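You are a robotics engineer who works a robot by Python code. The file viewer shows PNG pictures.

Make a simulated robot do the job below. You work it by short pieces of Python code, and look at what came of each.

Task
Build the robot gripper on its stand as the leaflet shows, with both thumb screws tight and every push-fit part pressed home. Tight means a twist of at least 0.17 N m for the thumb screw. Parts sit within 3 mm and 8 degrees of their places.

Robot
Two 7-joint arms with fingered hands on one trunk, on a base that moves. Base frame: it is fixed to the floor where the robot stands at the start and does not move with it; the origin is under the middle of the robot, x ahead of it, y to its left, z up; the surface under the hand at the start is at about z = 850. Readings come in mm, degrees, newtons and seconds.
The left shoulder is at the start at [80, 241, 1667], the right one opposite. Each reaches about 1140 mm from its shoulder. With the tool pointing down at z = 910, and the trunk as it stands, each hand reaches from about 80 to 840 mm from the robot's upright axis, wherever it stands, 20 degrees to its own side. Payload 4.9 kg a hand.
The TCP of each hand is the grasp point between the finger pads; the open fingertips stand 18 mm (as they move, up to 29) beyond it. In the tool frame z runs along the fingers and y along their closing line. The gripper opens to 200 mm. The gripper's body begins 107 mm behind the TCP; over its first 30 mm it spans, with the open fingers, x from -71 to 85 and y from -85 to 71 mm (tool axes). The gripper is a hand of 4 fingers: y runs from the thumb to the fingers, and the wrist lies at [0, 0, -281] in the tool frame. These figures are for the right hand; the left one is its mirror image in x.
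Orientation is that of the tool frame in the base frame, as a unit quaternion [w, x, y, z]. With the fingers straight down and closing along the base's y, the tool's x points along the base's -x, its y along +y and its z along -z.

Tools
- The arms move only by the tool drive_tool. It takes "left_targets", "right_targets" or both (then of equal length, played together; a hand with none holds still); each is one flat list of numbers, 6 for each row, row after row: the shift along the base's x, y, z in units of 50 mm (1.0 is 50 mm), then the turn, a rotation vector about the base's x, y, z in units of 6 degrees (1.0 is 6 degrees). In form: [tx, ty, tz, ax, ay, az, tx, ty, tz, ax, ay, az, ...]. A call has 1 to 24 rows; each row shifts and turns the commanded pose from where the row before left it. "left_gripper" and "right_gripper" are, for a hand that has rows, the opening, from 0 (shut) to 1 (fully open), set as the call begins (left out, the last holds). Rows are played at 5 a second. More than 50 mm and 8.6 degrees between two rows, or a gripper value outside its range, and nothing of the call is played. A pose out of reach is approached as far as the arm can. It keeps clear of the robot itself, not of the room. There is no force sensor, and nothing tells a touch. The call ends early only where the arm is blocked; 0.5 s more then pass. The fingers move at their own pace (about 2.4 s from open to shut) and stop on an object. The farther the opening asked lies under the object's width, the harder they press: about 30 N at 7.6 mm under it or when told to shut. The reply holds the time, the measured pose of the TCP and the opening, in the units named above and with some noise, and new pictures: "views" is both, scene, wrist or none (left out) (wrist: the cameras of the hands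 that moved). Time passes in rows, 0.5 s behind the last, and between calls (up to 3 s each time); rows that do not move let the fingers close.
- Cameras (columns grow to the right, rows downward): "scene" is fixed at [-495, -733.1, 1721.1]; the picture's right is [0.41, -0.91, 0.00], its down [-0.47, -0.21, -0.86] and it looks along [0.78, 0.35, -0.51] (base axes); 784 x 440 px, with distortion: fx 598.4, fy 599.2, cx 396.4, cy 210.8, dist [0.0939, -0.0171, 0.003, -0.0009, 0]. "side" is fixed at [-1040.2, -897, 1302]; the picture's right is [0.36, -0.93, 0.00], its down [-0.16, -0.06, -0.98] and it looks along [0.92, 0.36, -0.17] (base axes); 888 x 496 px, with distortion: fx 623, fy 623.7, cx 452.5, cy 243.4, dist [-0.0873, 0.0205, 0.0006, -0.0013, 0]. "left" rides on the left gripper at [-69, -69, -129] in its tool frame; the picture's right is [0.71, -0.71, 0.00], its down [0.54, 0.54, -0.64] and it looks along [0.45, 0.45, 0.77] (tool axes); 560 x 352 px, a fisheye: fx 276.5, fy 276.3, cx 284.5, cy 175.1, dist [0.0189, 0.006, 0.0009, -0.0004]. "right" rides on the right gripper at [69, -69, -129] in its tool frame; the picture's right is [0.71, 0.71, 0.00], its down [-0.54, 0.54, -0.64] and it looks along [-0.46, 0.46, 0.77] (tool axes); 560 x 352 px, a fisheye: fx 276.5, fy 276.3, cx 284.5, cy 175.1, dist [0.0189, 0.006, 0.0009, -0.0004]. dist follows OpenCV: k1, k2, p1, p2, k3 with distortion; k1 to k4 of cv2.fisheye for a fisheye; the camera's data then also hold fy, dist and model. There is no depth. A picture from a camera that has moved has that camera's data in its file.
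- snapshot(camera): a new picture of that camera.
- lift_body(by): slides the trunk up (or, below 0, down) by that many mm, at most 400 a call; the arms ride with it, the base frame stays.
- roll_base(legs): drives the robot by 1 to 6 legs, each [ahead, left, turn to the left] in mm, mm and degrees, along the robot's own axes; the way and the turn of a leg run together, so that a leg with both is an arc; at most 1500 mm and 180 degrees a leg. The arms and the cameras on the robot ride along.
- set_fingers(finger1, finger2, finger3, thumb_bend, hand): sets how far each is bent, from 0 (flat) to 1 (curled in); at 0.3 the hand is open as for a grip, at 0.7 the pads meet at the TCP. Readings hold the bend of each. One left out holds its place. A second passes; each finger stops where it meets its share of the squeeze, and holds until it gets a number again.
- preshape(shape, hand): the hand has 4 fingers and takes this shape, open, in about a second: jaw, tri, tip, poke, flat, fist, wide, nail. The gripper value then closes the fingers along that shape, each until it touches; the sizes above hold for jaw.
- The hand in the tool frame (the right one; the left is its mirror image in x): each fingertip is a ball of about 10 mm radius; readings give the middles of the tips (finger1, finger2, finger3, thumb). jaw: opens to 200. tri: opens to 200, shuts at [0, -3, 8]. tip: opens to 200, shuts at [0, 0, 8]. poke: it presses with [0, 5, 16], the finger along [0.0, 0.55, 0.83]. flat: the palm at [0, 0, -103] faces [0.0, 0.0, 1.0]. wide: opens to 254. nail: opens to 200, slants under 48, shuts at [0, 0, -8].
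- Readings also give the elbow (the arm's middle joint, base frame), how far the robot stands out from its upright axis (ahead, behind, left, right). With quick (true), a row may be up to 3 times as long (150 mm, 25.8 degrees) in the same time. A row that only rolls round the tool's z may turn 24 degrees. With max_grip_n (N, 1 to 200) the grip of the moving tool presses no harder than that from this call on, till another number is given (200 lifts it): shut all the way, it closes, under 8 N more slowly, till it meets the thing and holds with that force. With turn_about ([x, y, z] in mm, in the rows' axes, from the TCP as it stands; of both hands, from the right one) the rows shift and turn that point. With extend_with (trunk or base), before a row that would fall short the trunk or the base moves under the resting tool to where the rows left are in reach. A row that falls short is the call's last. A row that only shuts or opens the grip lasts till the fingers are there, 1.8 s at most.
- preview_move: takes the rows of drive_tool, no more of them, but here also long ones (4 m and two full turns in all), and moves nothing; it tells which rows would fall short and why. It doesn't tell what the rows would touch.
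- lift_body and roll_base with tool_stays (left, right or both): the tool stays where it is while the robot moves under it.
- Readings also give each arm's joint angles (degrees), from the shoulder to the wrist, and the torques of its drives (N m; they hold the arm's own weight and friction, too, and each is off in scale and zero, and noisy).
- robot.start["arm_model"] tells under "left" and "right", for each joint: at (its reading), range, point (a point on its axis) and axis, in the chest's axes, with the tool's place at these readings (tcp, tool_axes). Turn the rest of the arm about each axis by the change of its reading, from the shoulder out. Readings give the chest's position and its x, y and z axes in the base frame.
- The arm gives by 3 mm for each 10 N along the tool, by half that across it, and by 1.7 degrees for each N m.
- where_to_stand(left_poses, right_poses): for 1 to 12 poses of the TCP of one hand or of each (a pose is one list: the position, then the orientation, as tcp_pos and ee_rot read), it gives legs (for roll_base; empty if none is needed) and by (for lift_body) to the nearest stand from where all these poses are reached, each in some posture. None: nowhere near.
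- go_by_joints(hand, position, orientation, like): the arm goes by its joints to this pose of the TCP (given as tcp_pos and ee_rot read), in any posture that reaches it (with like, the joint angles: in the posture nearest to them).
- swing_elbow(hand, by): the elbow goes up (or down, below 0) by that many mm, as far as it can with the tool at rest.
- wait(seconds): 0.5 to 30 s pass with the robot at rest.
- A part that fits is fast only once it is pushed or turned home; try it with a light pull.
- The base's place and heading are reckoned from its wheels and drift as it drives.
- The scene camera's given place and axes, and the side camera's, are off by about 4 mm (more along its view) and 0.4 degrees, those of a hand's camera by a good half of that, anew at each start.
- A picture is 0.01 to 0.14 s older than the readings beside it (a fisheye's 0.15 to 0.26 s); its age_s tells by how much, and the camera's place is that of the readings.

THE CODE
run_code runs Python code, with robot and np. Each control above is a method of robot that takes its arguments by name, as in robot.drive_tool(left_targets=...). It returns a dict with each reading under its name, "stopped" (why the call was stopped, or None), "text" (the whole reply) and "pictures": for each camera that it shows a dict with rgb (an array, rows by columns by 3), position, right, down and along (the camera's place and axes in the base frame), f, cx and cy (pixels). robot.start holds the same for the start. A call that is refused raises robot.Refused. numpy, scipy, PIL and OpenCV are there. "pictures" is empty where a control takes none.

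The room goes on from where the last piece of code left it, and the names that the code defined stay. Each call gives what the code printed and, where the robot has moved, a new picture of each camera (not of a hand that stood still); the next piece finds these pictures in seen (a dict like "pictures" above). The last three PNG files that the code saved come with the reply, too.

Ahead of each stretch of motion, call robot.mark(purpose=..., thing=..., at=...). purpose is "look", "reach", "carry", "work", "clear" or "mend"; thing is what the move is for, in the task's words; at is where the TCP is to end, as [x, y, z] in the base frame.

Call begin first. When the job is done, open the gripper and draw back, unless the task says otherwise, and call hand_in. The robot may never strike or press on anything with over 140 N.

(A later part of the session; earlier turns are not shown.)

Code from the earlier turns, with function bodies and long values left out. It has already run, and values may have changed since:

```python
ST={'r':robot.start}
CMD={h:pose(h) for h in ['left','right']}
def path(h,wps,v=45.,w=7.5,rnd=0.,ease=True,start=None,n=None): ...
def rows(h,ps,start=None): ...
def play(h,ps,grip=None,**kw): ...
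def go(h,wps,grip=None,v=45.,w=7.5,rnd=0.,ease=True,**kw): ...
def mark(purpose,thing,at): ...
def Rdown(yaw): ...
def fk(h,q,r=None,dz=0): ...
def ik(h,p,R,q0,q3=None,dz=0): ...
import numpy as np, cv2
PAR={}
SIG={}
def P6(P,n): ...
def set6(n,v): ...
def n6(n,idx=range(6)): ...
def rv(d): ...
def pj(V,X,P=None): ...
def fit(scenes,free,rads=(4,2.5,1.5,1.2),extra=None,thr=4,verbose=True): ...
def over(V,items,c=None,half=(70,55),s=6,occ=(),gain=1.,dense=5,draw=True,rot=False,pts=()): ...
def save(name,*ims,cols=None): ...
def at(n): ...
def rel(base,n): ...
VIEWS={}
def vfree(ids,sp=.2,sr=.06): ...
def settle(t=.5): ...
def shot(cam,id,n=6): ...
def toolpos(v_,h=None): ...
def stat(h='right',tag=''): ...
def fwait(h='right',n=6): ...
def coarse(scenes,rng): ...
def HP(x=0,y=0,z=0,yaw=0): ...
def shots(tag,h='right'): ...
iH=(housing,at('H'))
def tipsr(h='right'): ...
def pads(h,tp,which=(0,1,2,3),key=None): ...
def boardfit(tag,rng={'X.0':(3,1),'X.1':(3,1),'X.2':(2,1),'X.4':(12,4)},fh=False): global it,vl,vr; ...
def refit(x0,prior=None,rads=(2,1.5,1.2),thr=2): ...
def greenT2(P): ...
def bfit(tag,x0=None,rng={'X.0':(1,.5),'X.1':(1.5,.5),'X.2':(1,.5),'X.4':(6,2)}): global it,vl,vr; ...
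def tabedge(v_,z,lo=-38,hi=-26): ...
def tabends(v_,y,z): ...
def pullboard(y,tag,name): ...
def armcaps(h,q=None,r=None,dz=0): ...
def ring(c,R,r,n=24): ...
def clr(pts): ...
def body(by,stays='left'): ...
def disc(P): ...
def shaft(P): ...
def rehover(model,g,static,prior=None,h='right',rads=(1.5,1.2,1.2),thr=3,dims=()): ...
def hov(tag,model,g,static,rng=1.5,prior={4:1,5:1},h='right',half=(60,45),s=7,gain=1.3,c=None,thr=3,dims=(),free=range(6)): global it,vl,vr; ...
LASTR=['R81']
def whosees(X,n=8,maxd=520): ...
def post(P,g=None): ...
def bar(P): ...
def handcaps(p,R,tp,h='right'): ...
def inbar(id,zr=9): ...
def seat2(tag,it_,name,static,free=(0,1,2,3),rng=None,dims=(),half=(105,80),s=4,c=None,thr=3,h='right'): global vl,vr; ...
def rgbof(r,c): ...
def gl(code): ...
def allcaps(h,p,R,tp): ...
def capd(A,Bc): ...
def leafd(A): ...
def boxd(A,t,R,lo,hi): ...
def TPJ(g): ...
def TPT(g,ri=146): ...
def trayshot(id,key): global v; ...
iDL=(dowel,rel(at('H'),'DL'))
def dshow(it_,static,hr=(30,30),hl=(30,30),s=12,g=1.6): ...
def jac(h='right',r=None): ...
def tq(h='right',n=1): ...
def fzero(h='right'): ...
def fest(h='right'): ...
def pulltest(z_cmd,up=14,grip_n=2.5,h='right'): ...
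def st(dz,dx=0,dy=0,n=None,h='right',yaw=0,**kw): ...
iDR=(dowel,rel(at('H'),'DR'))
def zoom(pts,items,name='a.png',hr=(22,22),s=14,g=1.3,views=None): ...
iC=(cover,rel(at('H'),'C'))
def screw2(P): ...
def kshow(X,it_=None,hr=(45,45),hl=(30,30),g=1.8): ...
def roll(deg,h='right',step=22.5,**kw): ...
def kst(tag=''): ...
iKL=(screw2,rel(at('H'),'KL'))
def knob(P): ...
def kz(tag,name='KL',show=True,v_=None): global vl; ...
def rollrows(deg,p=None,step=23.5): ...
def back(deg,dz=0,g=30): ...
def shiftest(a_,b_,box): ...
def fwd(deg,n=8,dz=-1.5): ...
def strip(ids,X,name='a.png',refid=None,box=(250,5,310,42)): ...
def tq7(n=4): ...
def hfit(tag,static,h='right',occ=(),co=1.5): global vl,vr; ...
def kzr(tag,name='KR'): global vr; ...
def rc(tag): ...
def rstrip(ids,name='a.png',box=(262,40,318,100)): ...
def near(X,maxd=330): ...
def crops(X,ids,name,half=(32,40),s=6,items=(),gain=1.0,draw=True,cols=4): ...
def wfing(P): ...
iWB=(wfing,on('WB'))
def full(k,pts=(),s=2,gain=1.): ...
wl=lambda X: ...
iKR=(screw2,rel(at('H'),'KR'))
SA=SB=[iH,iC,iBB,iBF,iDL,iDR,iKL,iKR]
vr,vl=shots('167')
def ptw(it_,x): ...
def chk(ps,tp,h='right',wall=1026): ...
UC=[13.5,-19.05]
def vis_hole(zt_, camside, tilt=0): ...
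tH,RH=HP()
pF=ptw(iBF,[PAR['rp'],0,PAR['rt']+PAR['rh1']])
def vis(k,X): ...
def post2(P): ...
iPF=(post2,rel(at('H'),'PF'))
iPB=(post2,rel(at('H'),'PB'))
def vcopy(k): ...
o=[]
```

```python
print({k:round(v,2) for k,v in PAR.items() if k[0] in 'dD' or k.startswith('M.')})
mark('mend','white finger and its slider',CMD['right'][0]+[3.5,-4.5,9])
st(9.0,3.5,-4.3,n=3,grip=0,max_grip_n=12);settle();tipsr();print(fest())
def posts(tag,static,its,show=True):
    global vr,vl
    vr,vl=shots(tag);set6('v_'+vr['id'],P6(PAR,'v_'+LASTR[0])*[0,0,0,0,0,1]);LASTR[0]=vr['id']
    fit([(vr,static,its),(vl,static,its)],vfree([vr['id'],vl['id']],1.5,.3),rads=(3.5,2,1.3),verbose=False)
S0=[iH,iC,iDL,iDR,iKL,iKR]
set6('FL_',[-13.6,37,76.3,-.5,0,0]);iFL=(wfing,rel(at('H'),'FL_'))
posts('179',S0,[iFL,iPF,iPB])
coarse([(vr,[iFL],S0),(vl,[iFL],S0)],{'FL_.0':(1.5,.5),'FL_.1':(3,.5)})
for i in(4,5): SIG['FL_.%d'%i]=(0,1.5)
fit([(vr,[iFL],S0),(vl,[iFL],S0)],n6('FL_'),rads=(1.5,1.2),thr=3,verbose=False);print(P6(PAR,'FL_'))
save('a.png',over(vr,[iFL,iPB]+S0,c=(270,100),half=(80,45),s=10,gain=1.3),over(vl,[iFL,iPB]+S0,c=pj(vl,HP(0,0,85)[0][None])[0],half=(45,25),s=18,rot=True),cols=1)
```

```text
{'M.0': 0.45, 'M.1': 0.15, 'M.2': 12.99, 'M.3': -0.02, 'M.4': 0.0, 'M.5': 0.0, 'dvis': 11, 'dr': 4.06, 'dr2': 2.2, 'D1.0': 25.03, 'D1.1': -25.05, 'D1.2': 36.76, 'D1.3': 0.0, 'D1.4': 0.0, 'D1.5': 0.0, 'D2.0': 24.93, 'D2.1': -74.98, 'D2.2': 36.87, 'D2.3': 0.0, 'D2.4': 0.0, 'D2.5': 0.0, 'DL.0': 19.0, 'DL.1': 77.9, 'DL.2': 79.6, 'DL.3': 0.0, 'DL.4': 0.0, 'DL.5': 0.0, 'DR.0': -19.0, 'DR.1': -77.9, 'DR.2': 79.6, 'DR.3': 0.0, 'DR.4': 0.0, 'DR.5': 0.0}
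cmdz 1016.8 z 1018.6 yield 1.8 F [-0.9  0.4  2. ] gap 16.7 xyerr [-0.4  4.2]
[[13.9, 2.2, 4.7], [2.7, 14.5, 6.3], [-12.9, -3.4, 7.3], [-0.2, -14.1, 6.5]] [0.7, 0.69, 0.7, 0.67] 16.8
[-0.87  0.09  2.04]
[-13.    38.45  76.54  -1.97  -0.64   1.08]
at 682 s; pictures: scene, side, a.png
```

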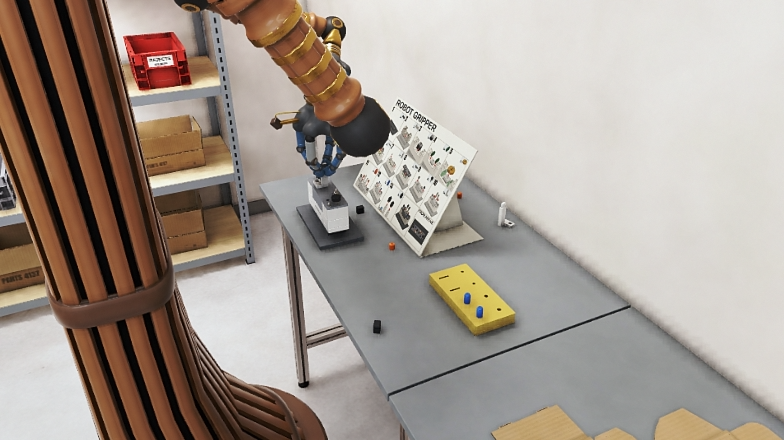

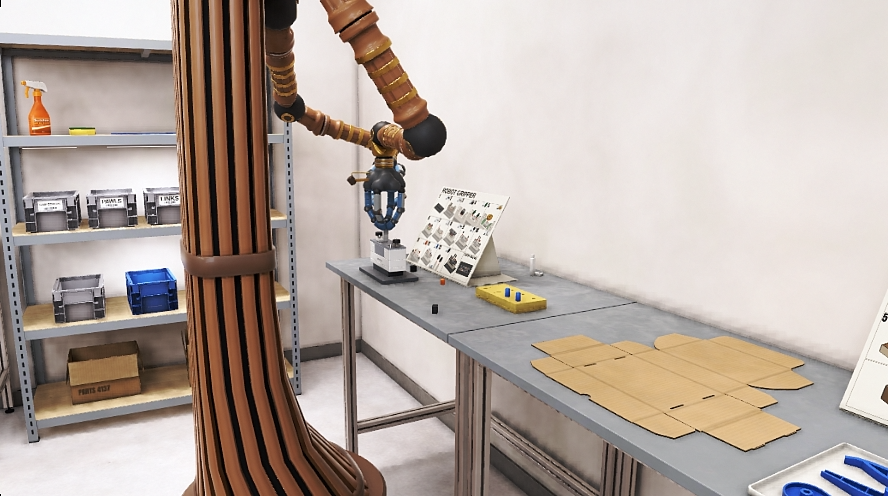

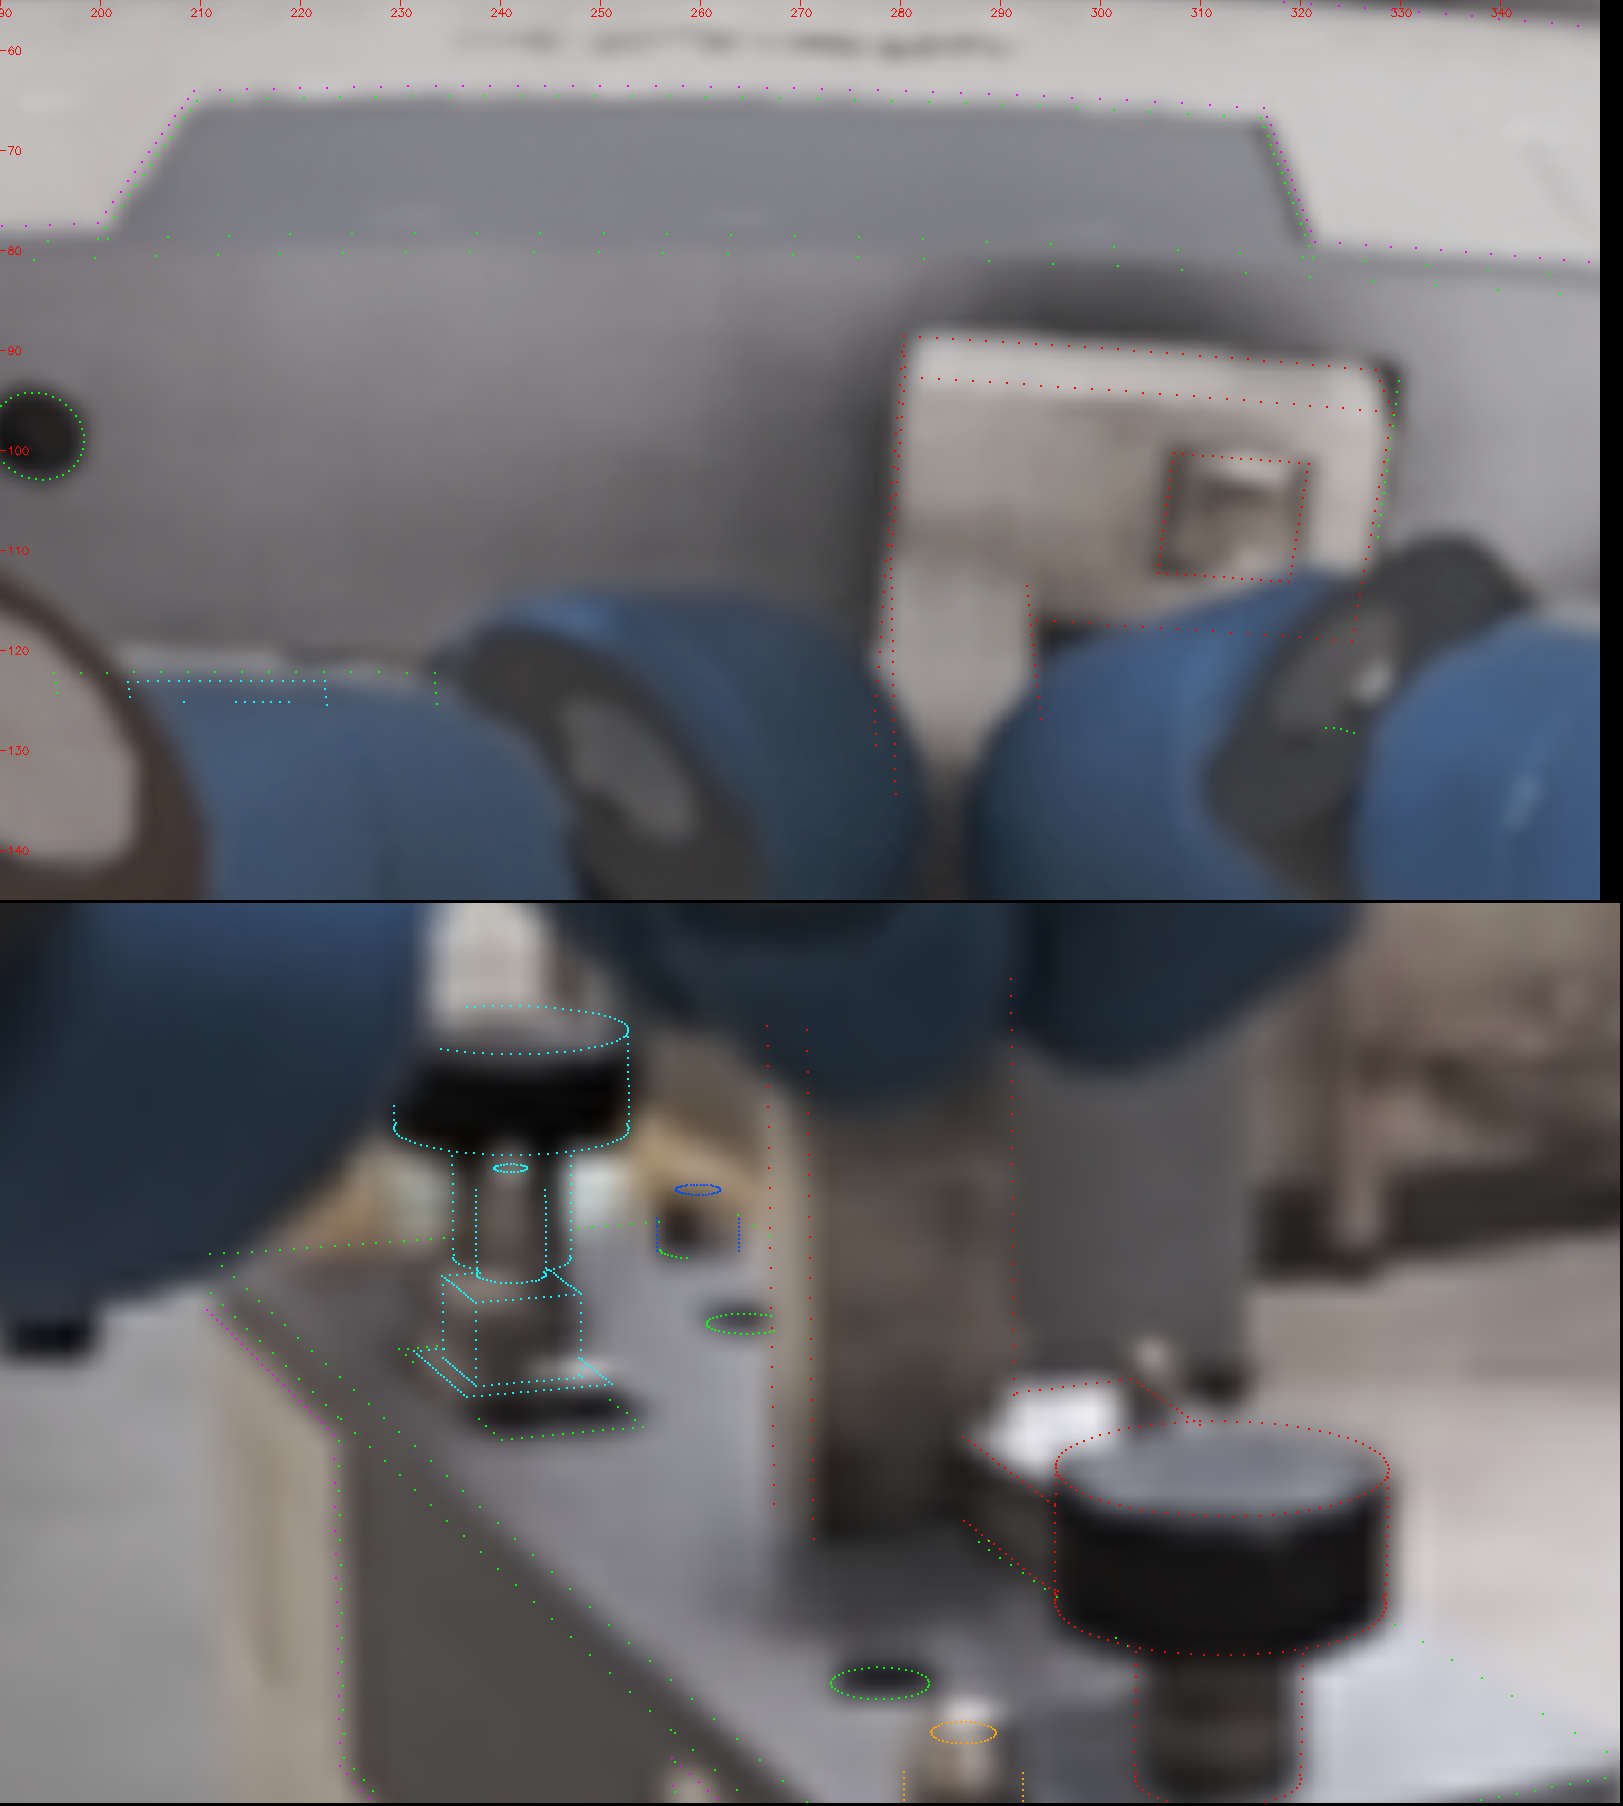

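```python
st(0.3,-.3,-3.4,n=3,yaw=.6);settle();print(fest())
def mfing(tag,name,it_,S_,rng=None):
    posts(tag,S_,[it_,iPF,iPB])
    coarse([(vr,[it_],S_),(vl,[it_],S_)],rng or {name+'.0':(1.5,.5),name+'.1':(3.5,.5)})
    fit([(vr,[it_],S_),(vl,[it_],S_)],n6(name),rads=(1.5,1.2),thr=3,verbose=False);print(name,P6(PAR,name))
mfing('180','FL_',iFL,S0)
save('a.png',over(vr,[iFL,iPB]+S0,c=(290,100),half=(50,35),s=10,gain=1.3),over(vl,[iFL,iPB]+S0,c=pj(vl,HP(0,0,85)[0][None])[0],half=(40,25),s=12,rot=True),cols=2)
```

```text
cmdz 1017.1 z 1017.8 yield 0.7 F [-0.7  1.6  0.4] gap 16.8 xyerr [0.7 4.4]
[-1.26  0.5   0.71]
FL_ [-12.05  36.23  75.75  -2.31  -0.59   1.52]
at 683 s; pictures: scene, right, side, a.png
```

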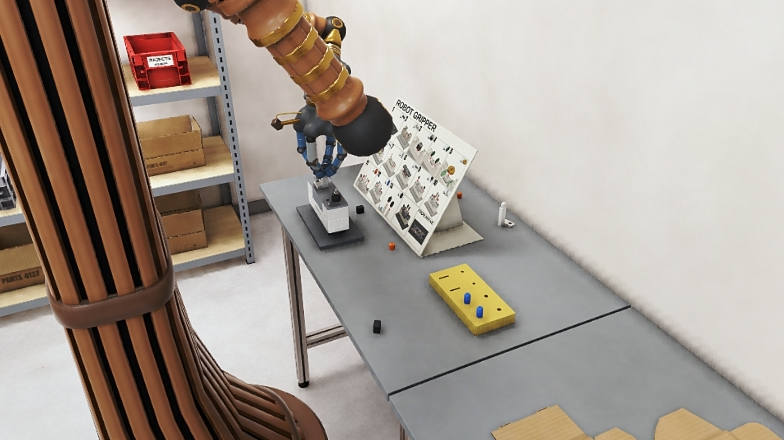

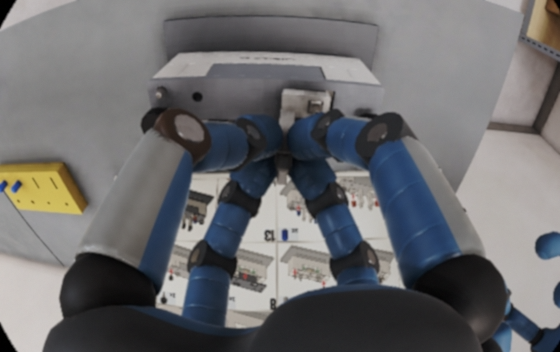

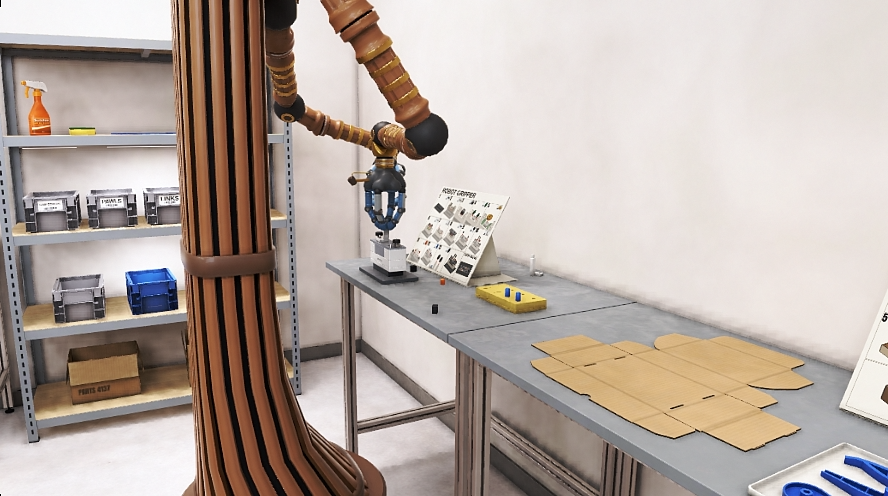

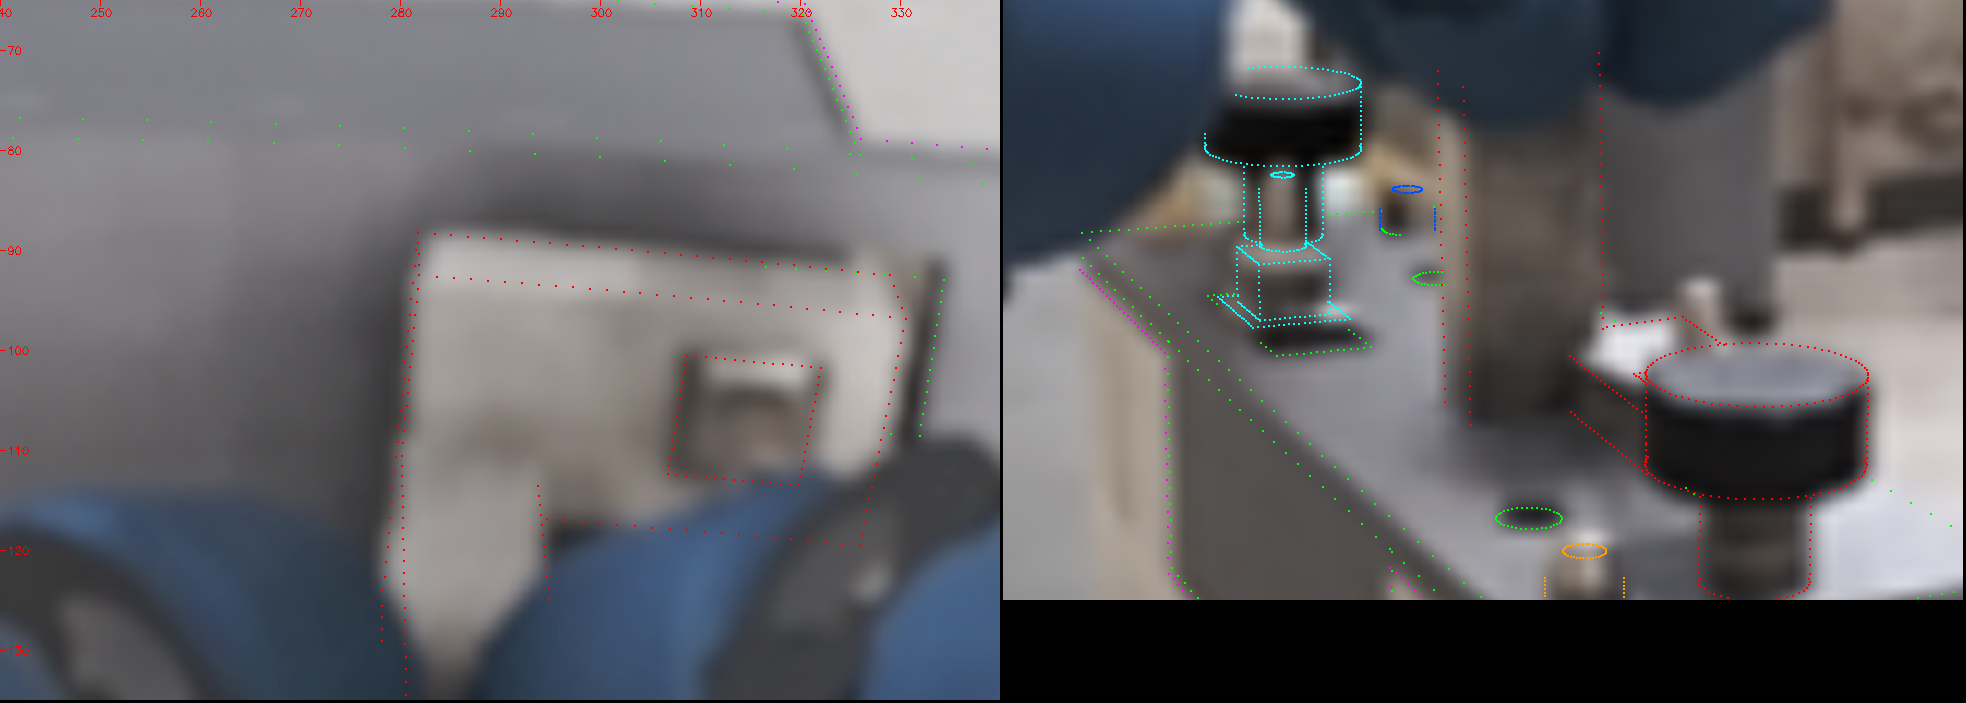

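```python
st(0,-.3,-.9,n=1)
c_=CMD['right'][0];mark('clear','white finger',c_+[0,0,45])
play('right',[CMD['right']]*2,grip=32/200);fwait();tipsr()
go('right',[(c_+[0,0,46],None)],v=15);settle()
mfing('181','FL_',iFL,S0)
save('a.png',over(vr,[iFL,iPB]+S0,c=(270,90),half=(70,45),s=7,gain=1.3),over(vl,[iFL,iPB]+S0,c=pj(vl,HP(0,0,105)[0][None])[0],half=(40,45),s=9,rot=True),over(vr,[iFL,iPB]+S0,c=(270,90),half=(70,45),s=7,gain=1.3,draw=False),over(vl,[iFL,iPB]+S0,c=pj(vl,HP(0,0,105)[0][None])[0],half=(40,45),s=9,rot=True,draw=False),cols=2)
```

```text
cmdz 1017.1 z 1017.4 yield 0.3 F [-0.9  1.3  0.9] gap 16.2 xyerr [0.  3.5]
[[26.1, -0.3, 7.9], [0.0, 25.9, 8.4], [-26.1, -0.1, 9.2], [-0.4, -24.9, 8.5]] [0.64, 0.64, 0.64, 0.64] 31.8
FL_ [-12.01  36.16  75.99  -2.52  -0.68   2.43]
at 689 s; pictures: scene, right, side, a.png
```

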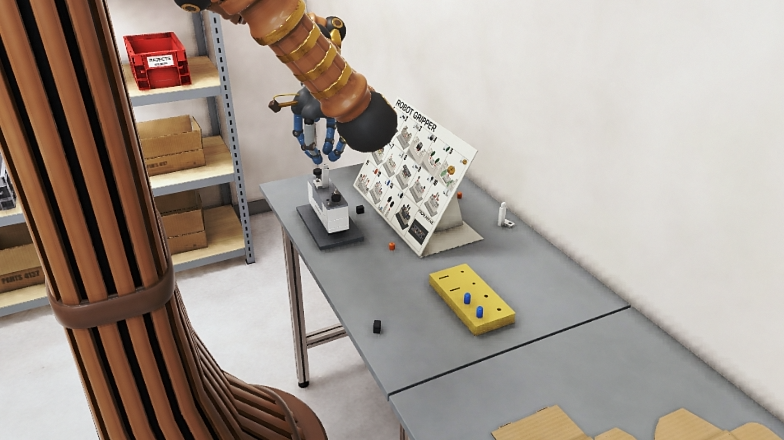

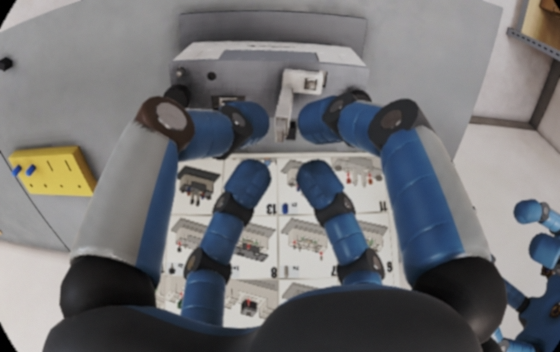

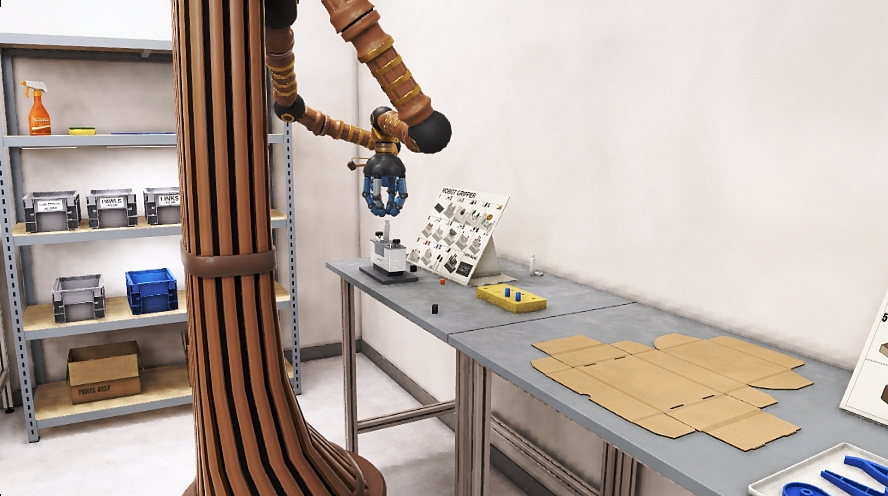

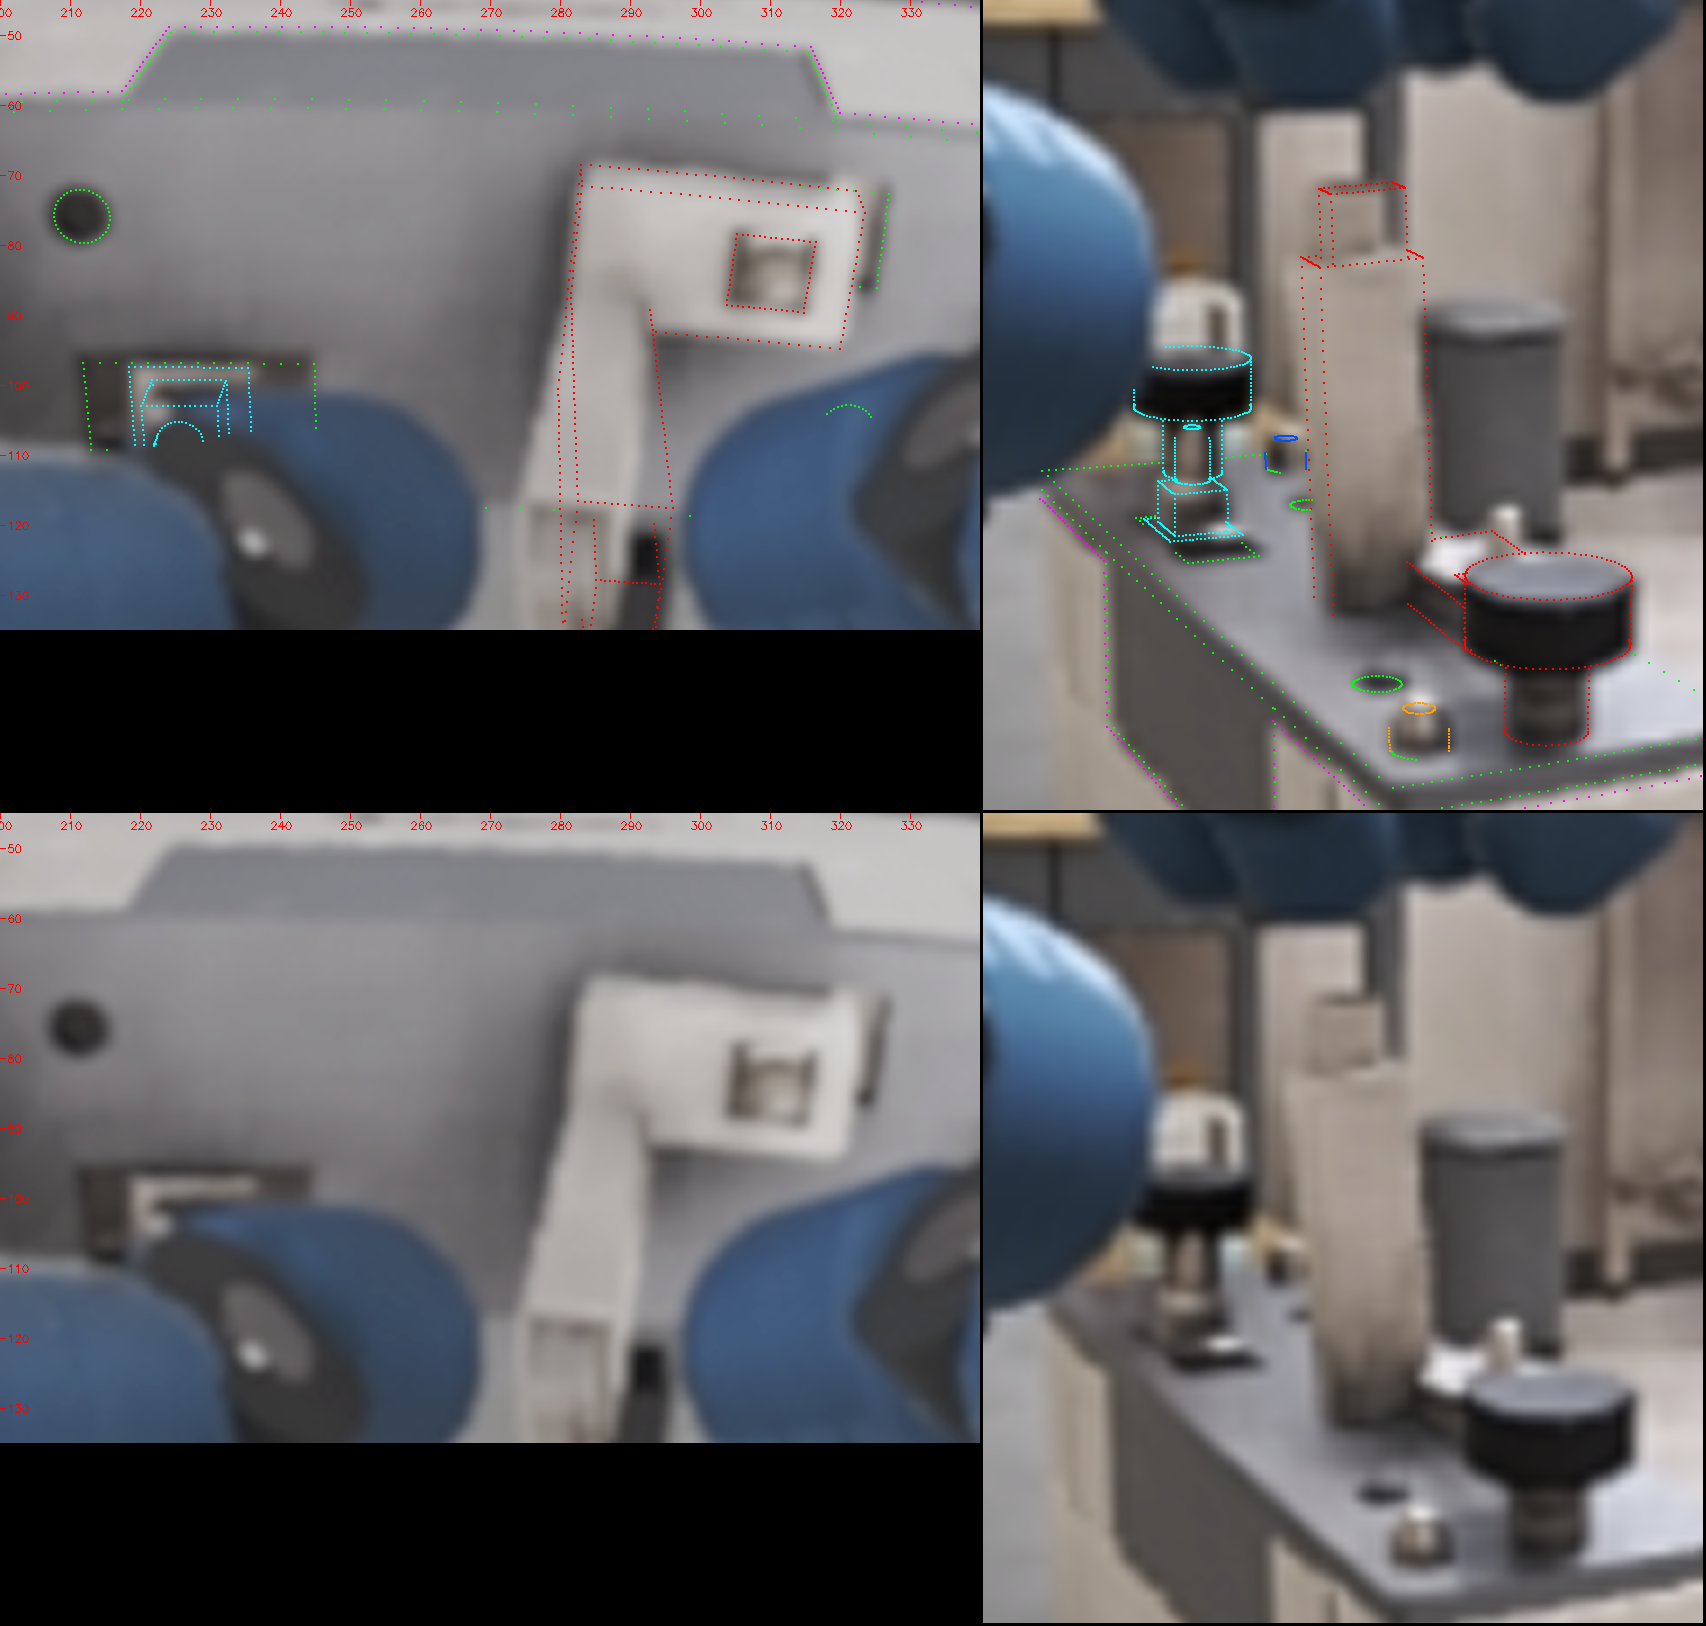

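```python
for i in(4,5): SIG['FL_.%d'%i]=(2,6.)
set6('FL_',[-12.5,36,77,-2.5,3.5,3])
coarse([(vr,[iFL],S0),(vl,[iFL],S0)],{'FL_.4':(2.5,.5),'FL_.5':(2.5,.5)})
fit([(vr,[iFL],S0),(vl,[iFL],S0)],n6('FL_'),rads=(2,1.5,1.2),thr=2.5,verbose=False);print(P6(PAR,'FL_'))
print([((ptw(iFL,x)-tH)@RH).round(1) for x in([22,-24,0],[13.3,-19,68.4],[-9,10,0])])
save('a.png',over(vr,[iFL,iPB]+S0,c=(295,105),half=(45,45),s=9,gain=1.3),over(vl,[iFL,iPB]+S0,c=pj(vl,HP(0,0,105)[0][None])[0],half=(40,45),s=9,rot=True),cols=2)
```

```text
[-12.68  36.51  77.79  -1.85   3.93   3.52]
[array([ 8.4, 11.9, 74.8]), array([  4.1,  12.5, 143.8]), array([-21.3,  46.7,  79. ])]
at 689 s; pictures: a.png
```

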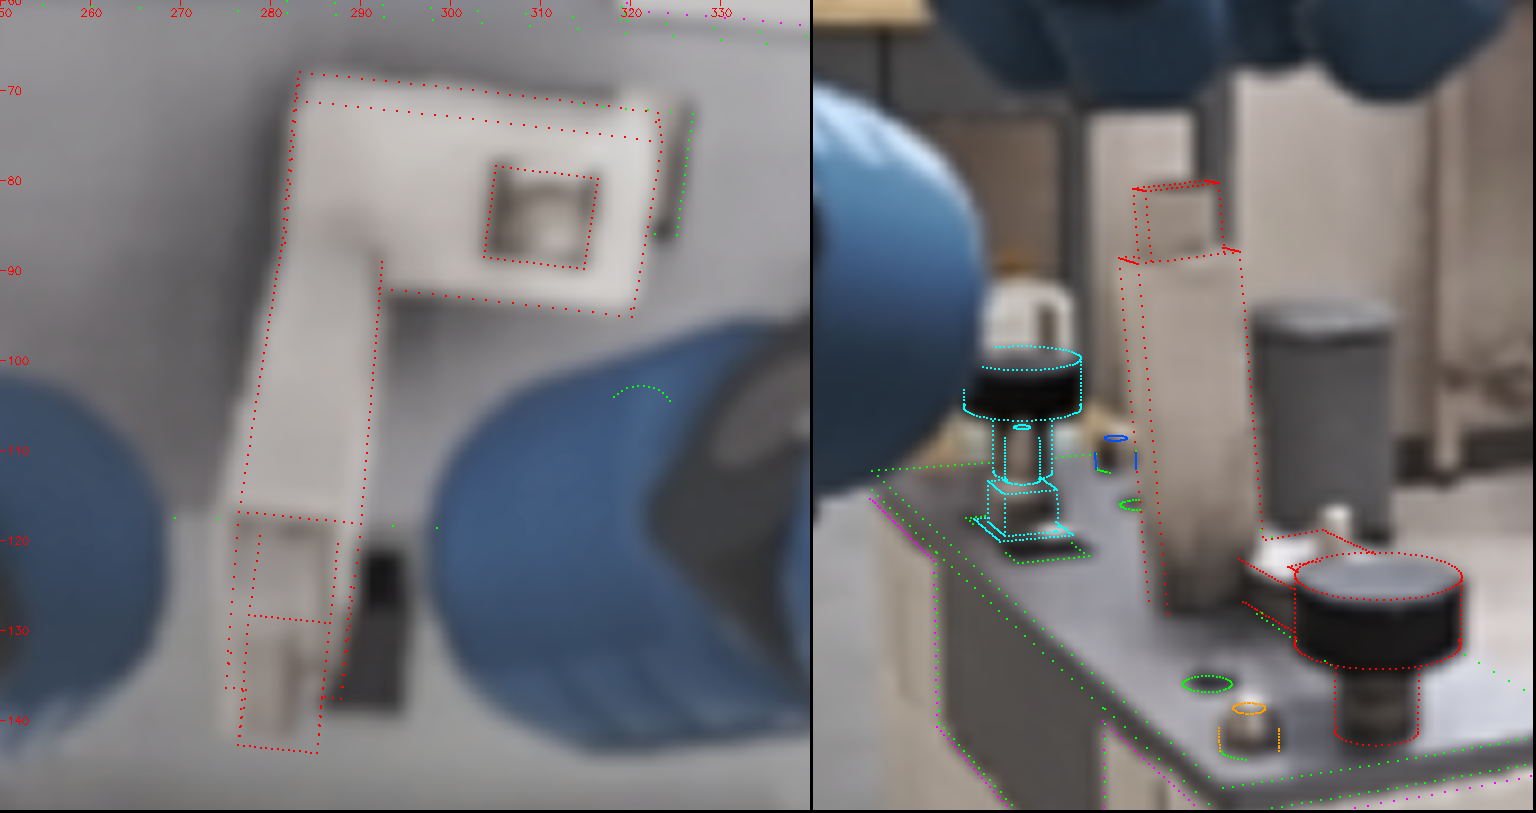

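```python
uB=ptw(iWB,[*UC,0]);print(uB)
yB=PAR['WB.3']+360-45-6
RB=rv([0,-15,0])@Rdown(yB);print(yB,RB[:,2])
gB=uB+[0,0,51]-RB[:,2]*8
print(gB);chk([(gB,RB)],TPJ(30));chk([(gB+[0,0,45],RB)],TPJ(30))
q0=np.array(ST['r']['right_joint angles']);print(q0,ST['r']['chest position'])
for dz in(0,-40,-70,-100):
    for q3 in(-130,-110,-90):
        try:
            o_=ik('right',gB,RB,np.r_[q0[:6],-54],q3=q3,dz=dz);print(dz,q3,[np.round(x,1) if not isinstance(x,(list,tuple)) and np.size(x)<8 else '' for x in o_], )
        except Exception as e: print(dz,q3,e)
```

```text
[961.61 260.74 851.19]
148.26827936960424 [ 0.26  0.   -0.97]
[959.54 260.74 909.92]
clear leaflet 26 wall 12 other hand 1000000000
clear leaflet 30 wall 12 other hand 1000000000
[  9.8  36.5 -90.5 102.8  36.2 -99.2  41.6] [303.3, 140.4, 1665.9]
0 -130 [array([  -3.8,   63.8, -130. ,   29.3,   98.9,  -36.2, -104.4]), np.float64(0.0)]
0 -110 [array([  -0.7,   59.1, -110. ,   29.3,   77.8,  -41.9, -104.7]), np.float64(0.0)]
0 -90 [array([   0.3,   54.1,  -90. ,   29.4,   59.4,  -47.1, -107.5]), np.float64(0.0)]
-40 -130 [array([   1.7,   69.7, -130. ,   42.9,   90. ,  -38.1,  -94.5]), np.float64(0.0)]
-40 -110 [array([   6.2,   62.7, -110. ,   42.9,   70.1,  -46.7,  -96.7]), np.float64(0.0)]
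-40 -90 [array([   7.7,   55.1,  -90. ,   42.9,   52.9,  -54.1, -101.9]), np.float64(0.0)]
-70 -130 [array([   4.3,   73.5, -130. ,   49.8,   87.2,  -39.6,  -90.3]), np.float64(0.0)]
-70 -110 [array([   9.4,   65.2, -110. ,   49.8,   67.9,  -49.7,  -93.5]), np.float64(0.0)]
-70 -90 [array([ 11.2,  56.1, -90. ,  49.8,  51. , -58.3, -99.7]), np.float64(0.0)]
-100 -130 [array([   6.1,   77. , -130. ,   55.4,   85.9,  -41. ,  -87.4]), np.float64(0.0)]
-100 -110 [array([  11.8,   67.6, -110. ,   55.4,   67.1,  -52.3,  -91.1]), np.float64(0.0)]
-100 -90 [array([ 13.8,  57.4, -90. ,  55.4,  50.4, -61.9, -98. ]), np.float64(0.0)]
at 689 s; pictures: none, as the robot has not moved
```

```python
for q3 in(-150,-130,-110,-90,-70):
    q,e=ik('right',gB,RB,np.r_[q0[:6],-100],q3=q3);pts=fk('right',q)[2];print(q3,q.round(0),'clr %.0f'%clr(pts),pts[3].round(0),pts[5].round(0))
hovB=gB+[0,0,48]
c0=CMD['right'][0]
wps=[([545,330,1068],Rdown(62)),([640,130,1050],Rdown(95)),([800,75,1005],rv([0,-6,0])@Rdown(125)),([925,125,975],rv([0,-14,0])@Rdown(145)),(hovB+[-4,-35,6],RB),(hovB+[0,-3,0],RB)]
ps=path('right',wps,rnd=1.2);chk(ps,TPJ(30));print(len(ps))
q=q0.copy();m=1e9
for p_,R_ in ps:
    q,e=ik('right',p_,R_,q);m=min(m,clr(fk('right',q)[2]))
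print('min clr',m,q.round(0))
print(robot.preview_move(right_targets=rows('right',ps))['text'])
```

```text
-150 [  -8.   67. -147.   29.  120.  -31. -107.] clr 42 [ 606.  135. 1459.] [ 887.  261. 1181.]
-130 [  -4.   64. -130.   29.   99.  -36. -104.] clr 42 [ 601.  118. 1445.] [ 887.  261. 1181.]
-110 [  -1.   59. -110.   29.   78.  -42. -105.] clr 42 [ 590.  104. 1426.] [ 887.  261. 1181.]
-90 [   0.   54.  -90.   29.   59.  -47. -108.] clr 42 [ 577.  100. 1405.] [ 887.  261. 1181.]
-70 [  -1.   49.  -70.   29.   43.  -51. -112.] clr 41 [ 562.  104. 1386.] [ 887.  261. 1181.]
clear leaflet 17 wall 12 other hand 146
20
min clr 82.07024641317376 [   8.   63. -108.   45.   68.  -48.  -96.]
every row is in reach
right fingertips at the last pose, as now bent (base frame): [[880.0, -426.0, 946.0], [897.0, -393.0, 944.0], [929.0, -409.0, 952.0], [912.0, -441.0, 955.0]]
at 689 s; pictures: scene, side
```

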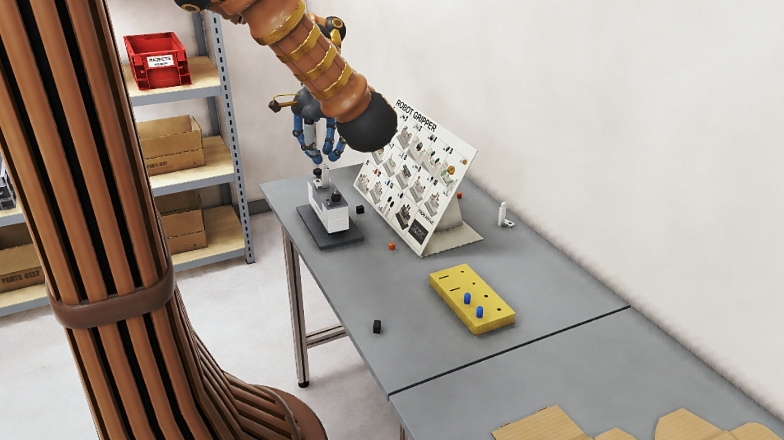

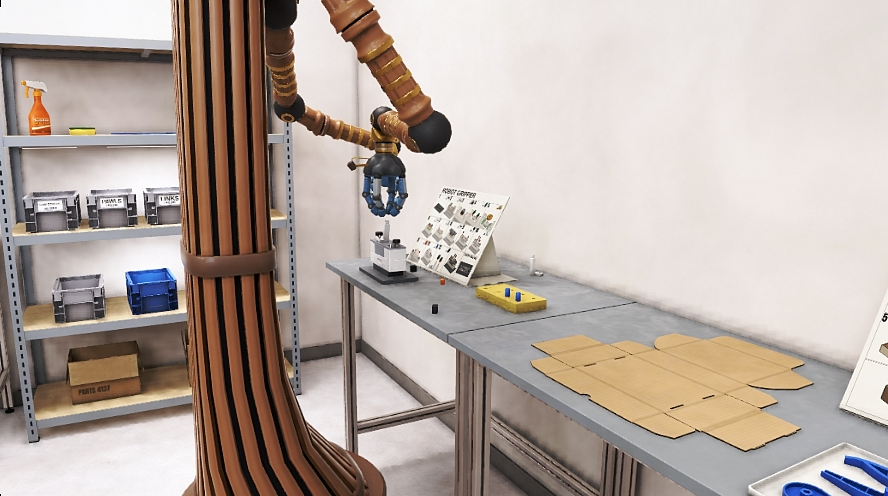

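```python
wps=[([545,330,1068],Rdown(62)),([640,115,1050],Rdown(95)),([810,60,1005],rv([0,-5,0])@Rdown(125)),([938,115,975],rv([0,-12,0])@Rdown(145)),(hovB+[-3,-35,6],RB),(hovB+[-3,-3,0],RB)]
ps=path('right',wps,rnd=1.2);m=chk(ps,TPJ(31))
if m[0]>20 and m[1]>10:
    mark('reach','white finger',gB);play('right',ps,grip=31/200);settle();stat();print(ST['r']['chest position'],ST['r']['right_joint angles'])
    v=shot('right','R182');coarse([(v,[iWB])],{'v_R182.0':(3,.5),'v_R182.1':(3,.5)});fit([(v,[iWB])],vfree(['R182'],2,.2),rads=(2,1.3),verbose=False);p,R=toolpos(v);print(P6(PAR,'v_R182'),'tool-cmd',p-CMD['right'][0],'grasp-tool',gB-p)
    save('a.png',over(v,[iWB],c=pj(v,ptw(iWB,[5,-8,30])[None])[0],half=(70,70),s=6,gain=1.4))
```

```text
clear leaflet 23 wall 14 other hand 145
 t 693.7 cmd [956.54 257.74 957.92] err [ 0.5   2.01 -1.72] rot [-0.   0.1  0.4] gap 31.8 tq [ 1.46 39.81  9.1  -1.25 -0.69  0.22 -0.23]
[304.2, 139.1, 1666.4] [8.5, 62.8, -108.7, 47.9, 65.6, -49.0, -93.7]
[ 0.16  2.44  0.65  0.05  0.07 -0.03] tool-cmd [ 1.    4.5  -1.66] grasp-tool [  2.    -1.5  -46.34]
at 694 s; pictures: scene, right, side, a.png
```

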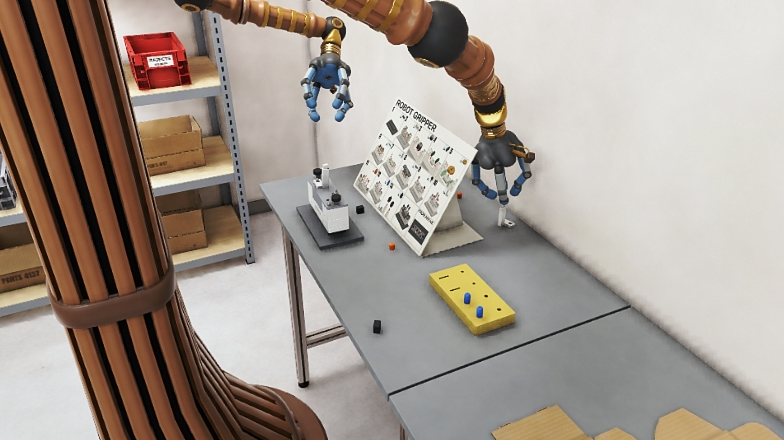

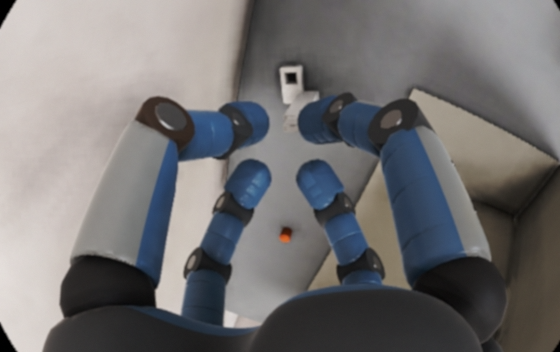

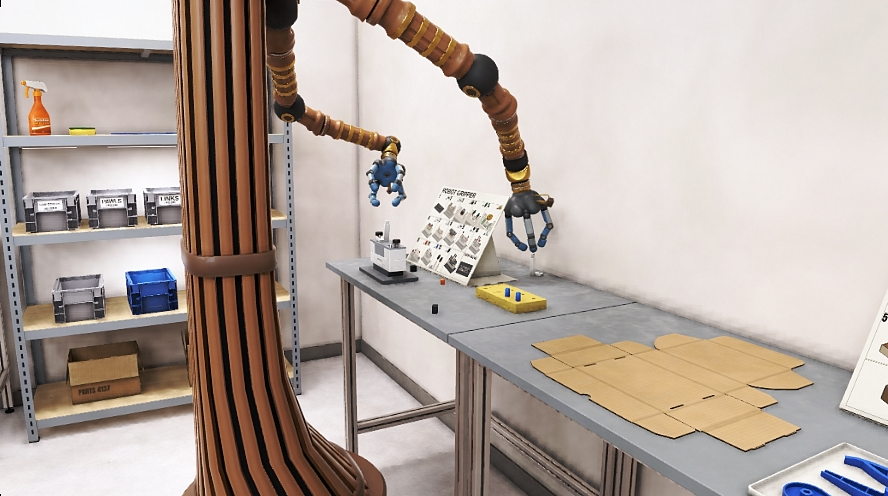

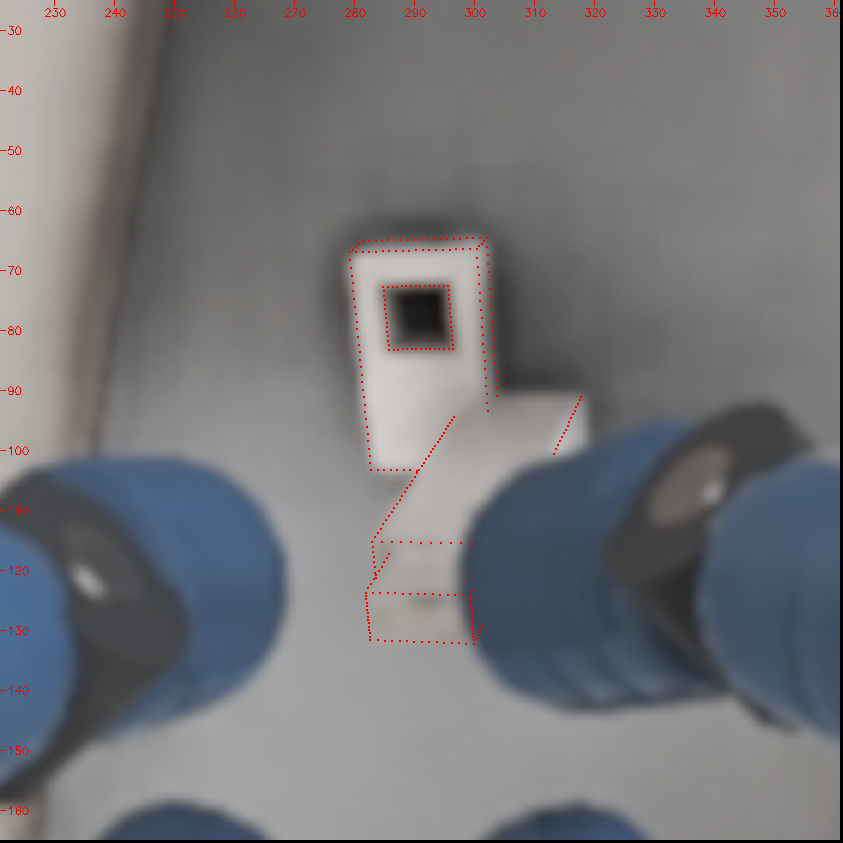

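```python
c_=CMD['right'][0]+[2.0,-1.5,0];c_[2]=910.6;fzero()
go('right',[(np.r_[c_[:2],942],None),(c_,None)],v=15);settle();stat()
v=shot('right','R183');set6('v_R183',P6(PAR,'v_R182'));coarse([(v,[iWB])],{'v_R183.0':(2,.5),'v_R183.1':(2,.5)});fit([(v,[iWB])],vfree(['R183'],2,.2),rads=(2,1.3),verbose=False);p,R=toolpos(v);d_=gB-p;print(P6(PAR,'v_R183'),'tool-cmd',p-CMD['right'][0],'grasp-tool',d_)
if np.abs(d_[:2]).max()<1.6:
    play('right',[CMD['right']]*2,grip=0,max_grip_n=8);fwait();tipsr();stat()
v2=shot('right','R184');set6('v_R184',P6(PAR,'v_R183'))
save('a.png',over(v,[iWB],c=(290,140),half=(70,70),s=6,gain=1.3),over(v2,[iWB],c=(290,140),half=(70,70),s=6,gain=1.3),cols=2)
```

```text
t 696.1 cmd [958.54 256.24 910.6 ] err [-0.04  3.16 -0.5 ] rot [-0.1  0.2  0.3] gap 31.8 tq [ 1.02 39.83  7.53 -1.64 -0.59  0.26 -0.26]
[ 0.72  1.95  1.44 -0.03  0.32 -0.11] tool-cmd [ 0.68  4.61 -0.77] grasp-tool [ 0.32 -0.11  0.09]
[[17.6, -1.2, 9.5], [-1.2, 14.7, 7.3], [-17.3, 2.4, 9.1], [0.3, -14.9, 7.3]] [0.67, 0.69, 0.67, 0.67] 12.6
 t 698.1 cmd [958.54 256.24 910.6 ] err [-0.11  3.1  -0.5 ] rot [-0.   0.1  0.3] gap 12.6 tq [ 0.85 39.92  7.   -1.58 -0.66  0.27 -0.29]
at 698 s; pictures: scene, right, side, a.png
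```

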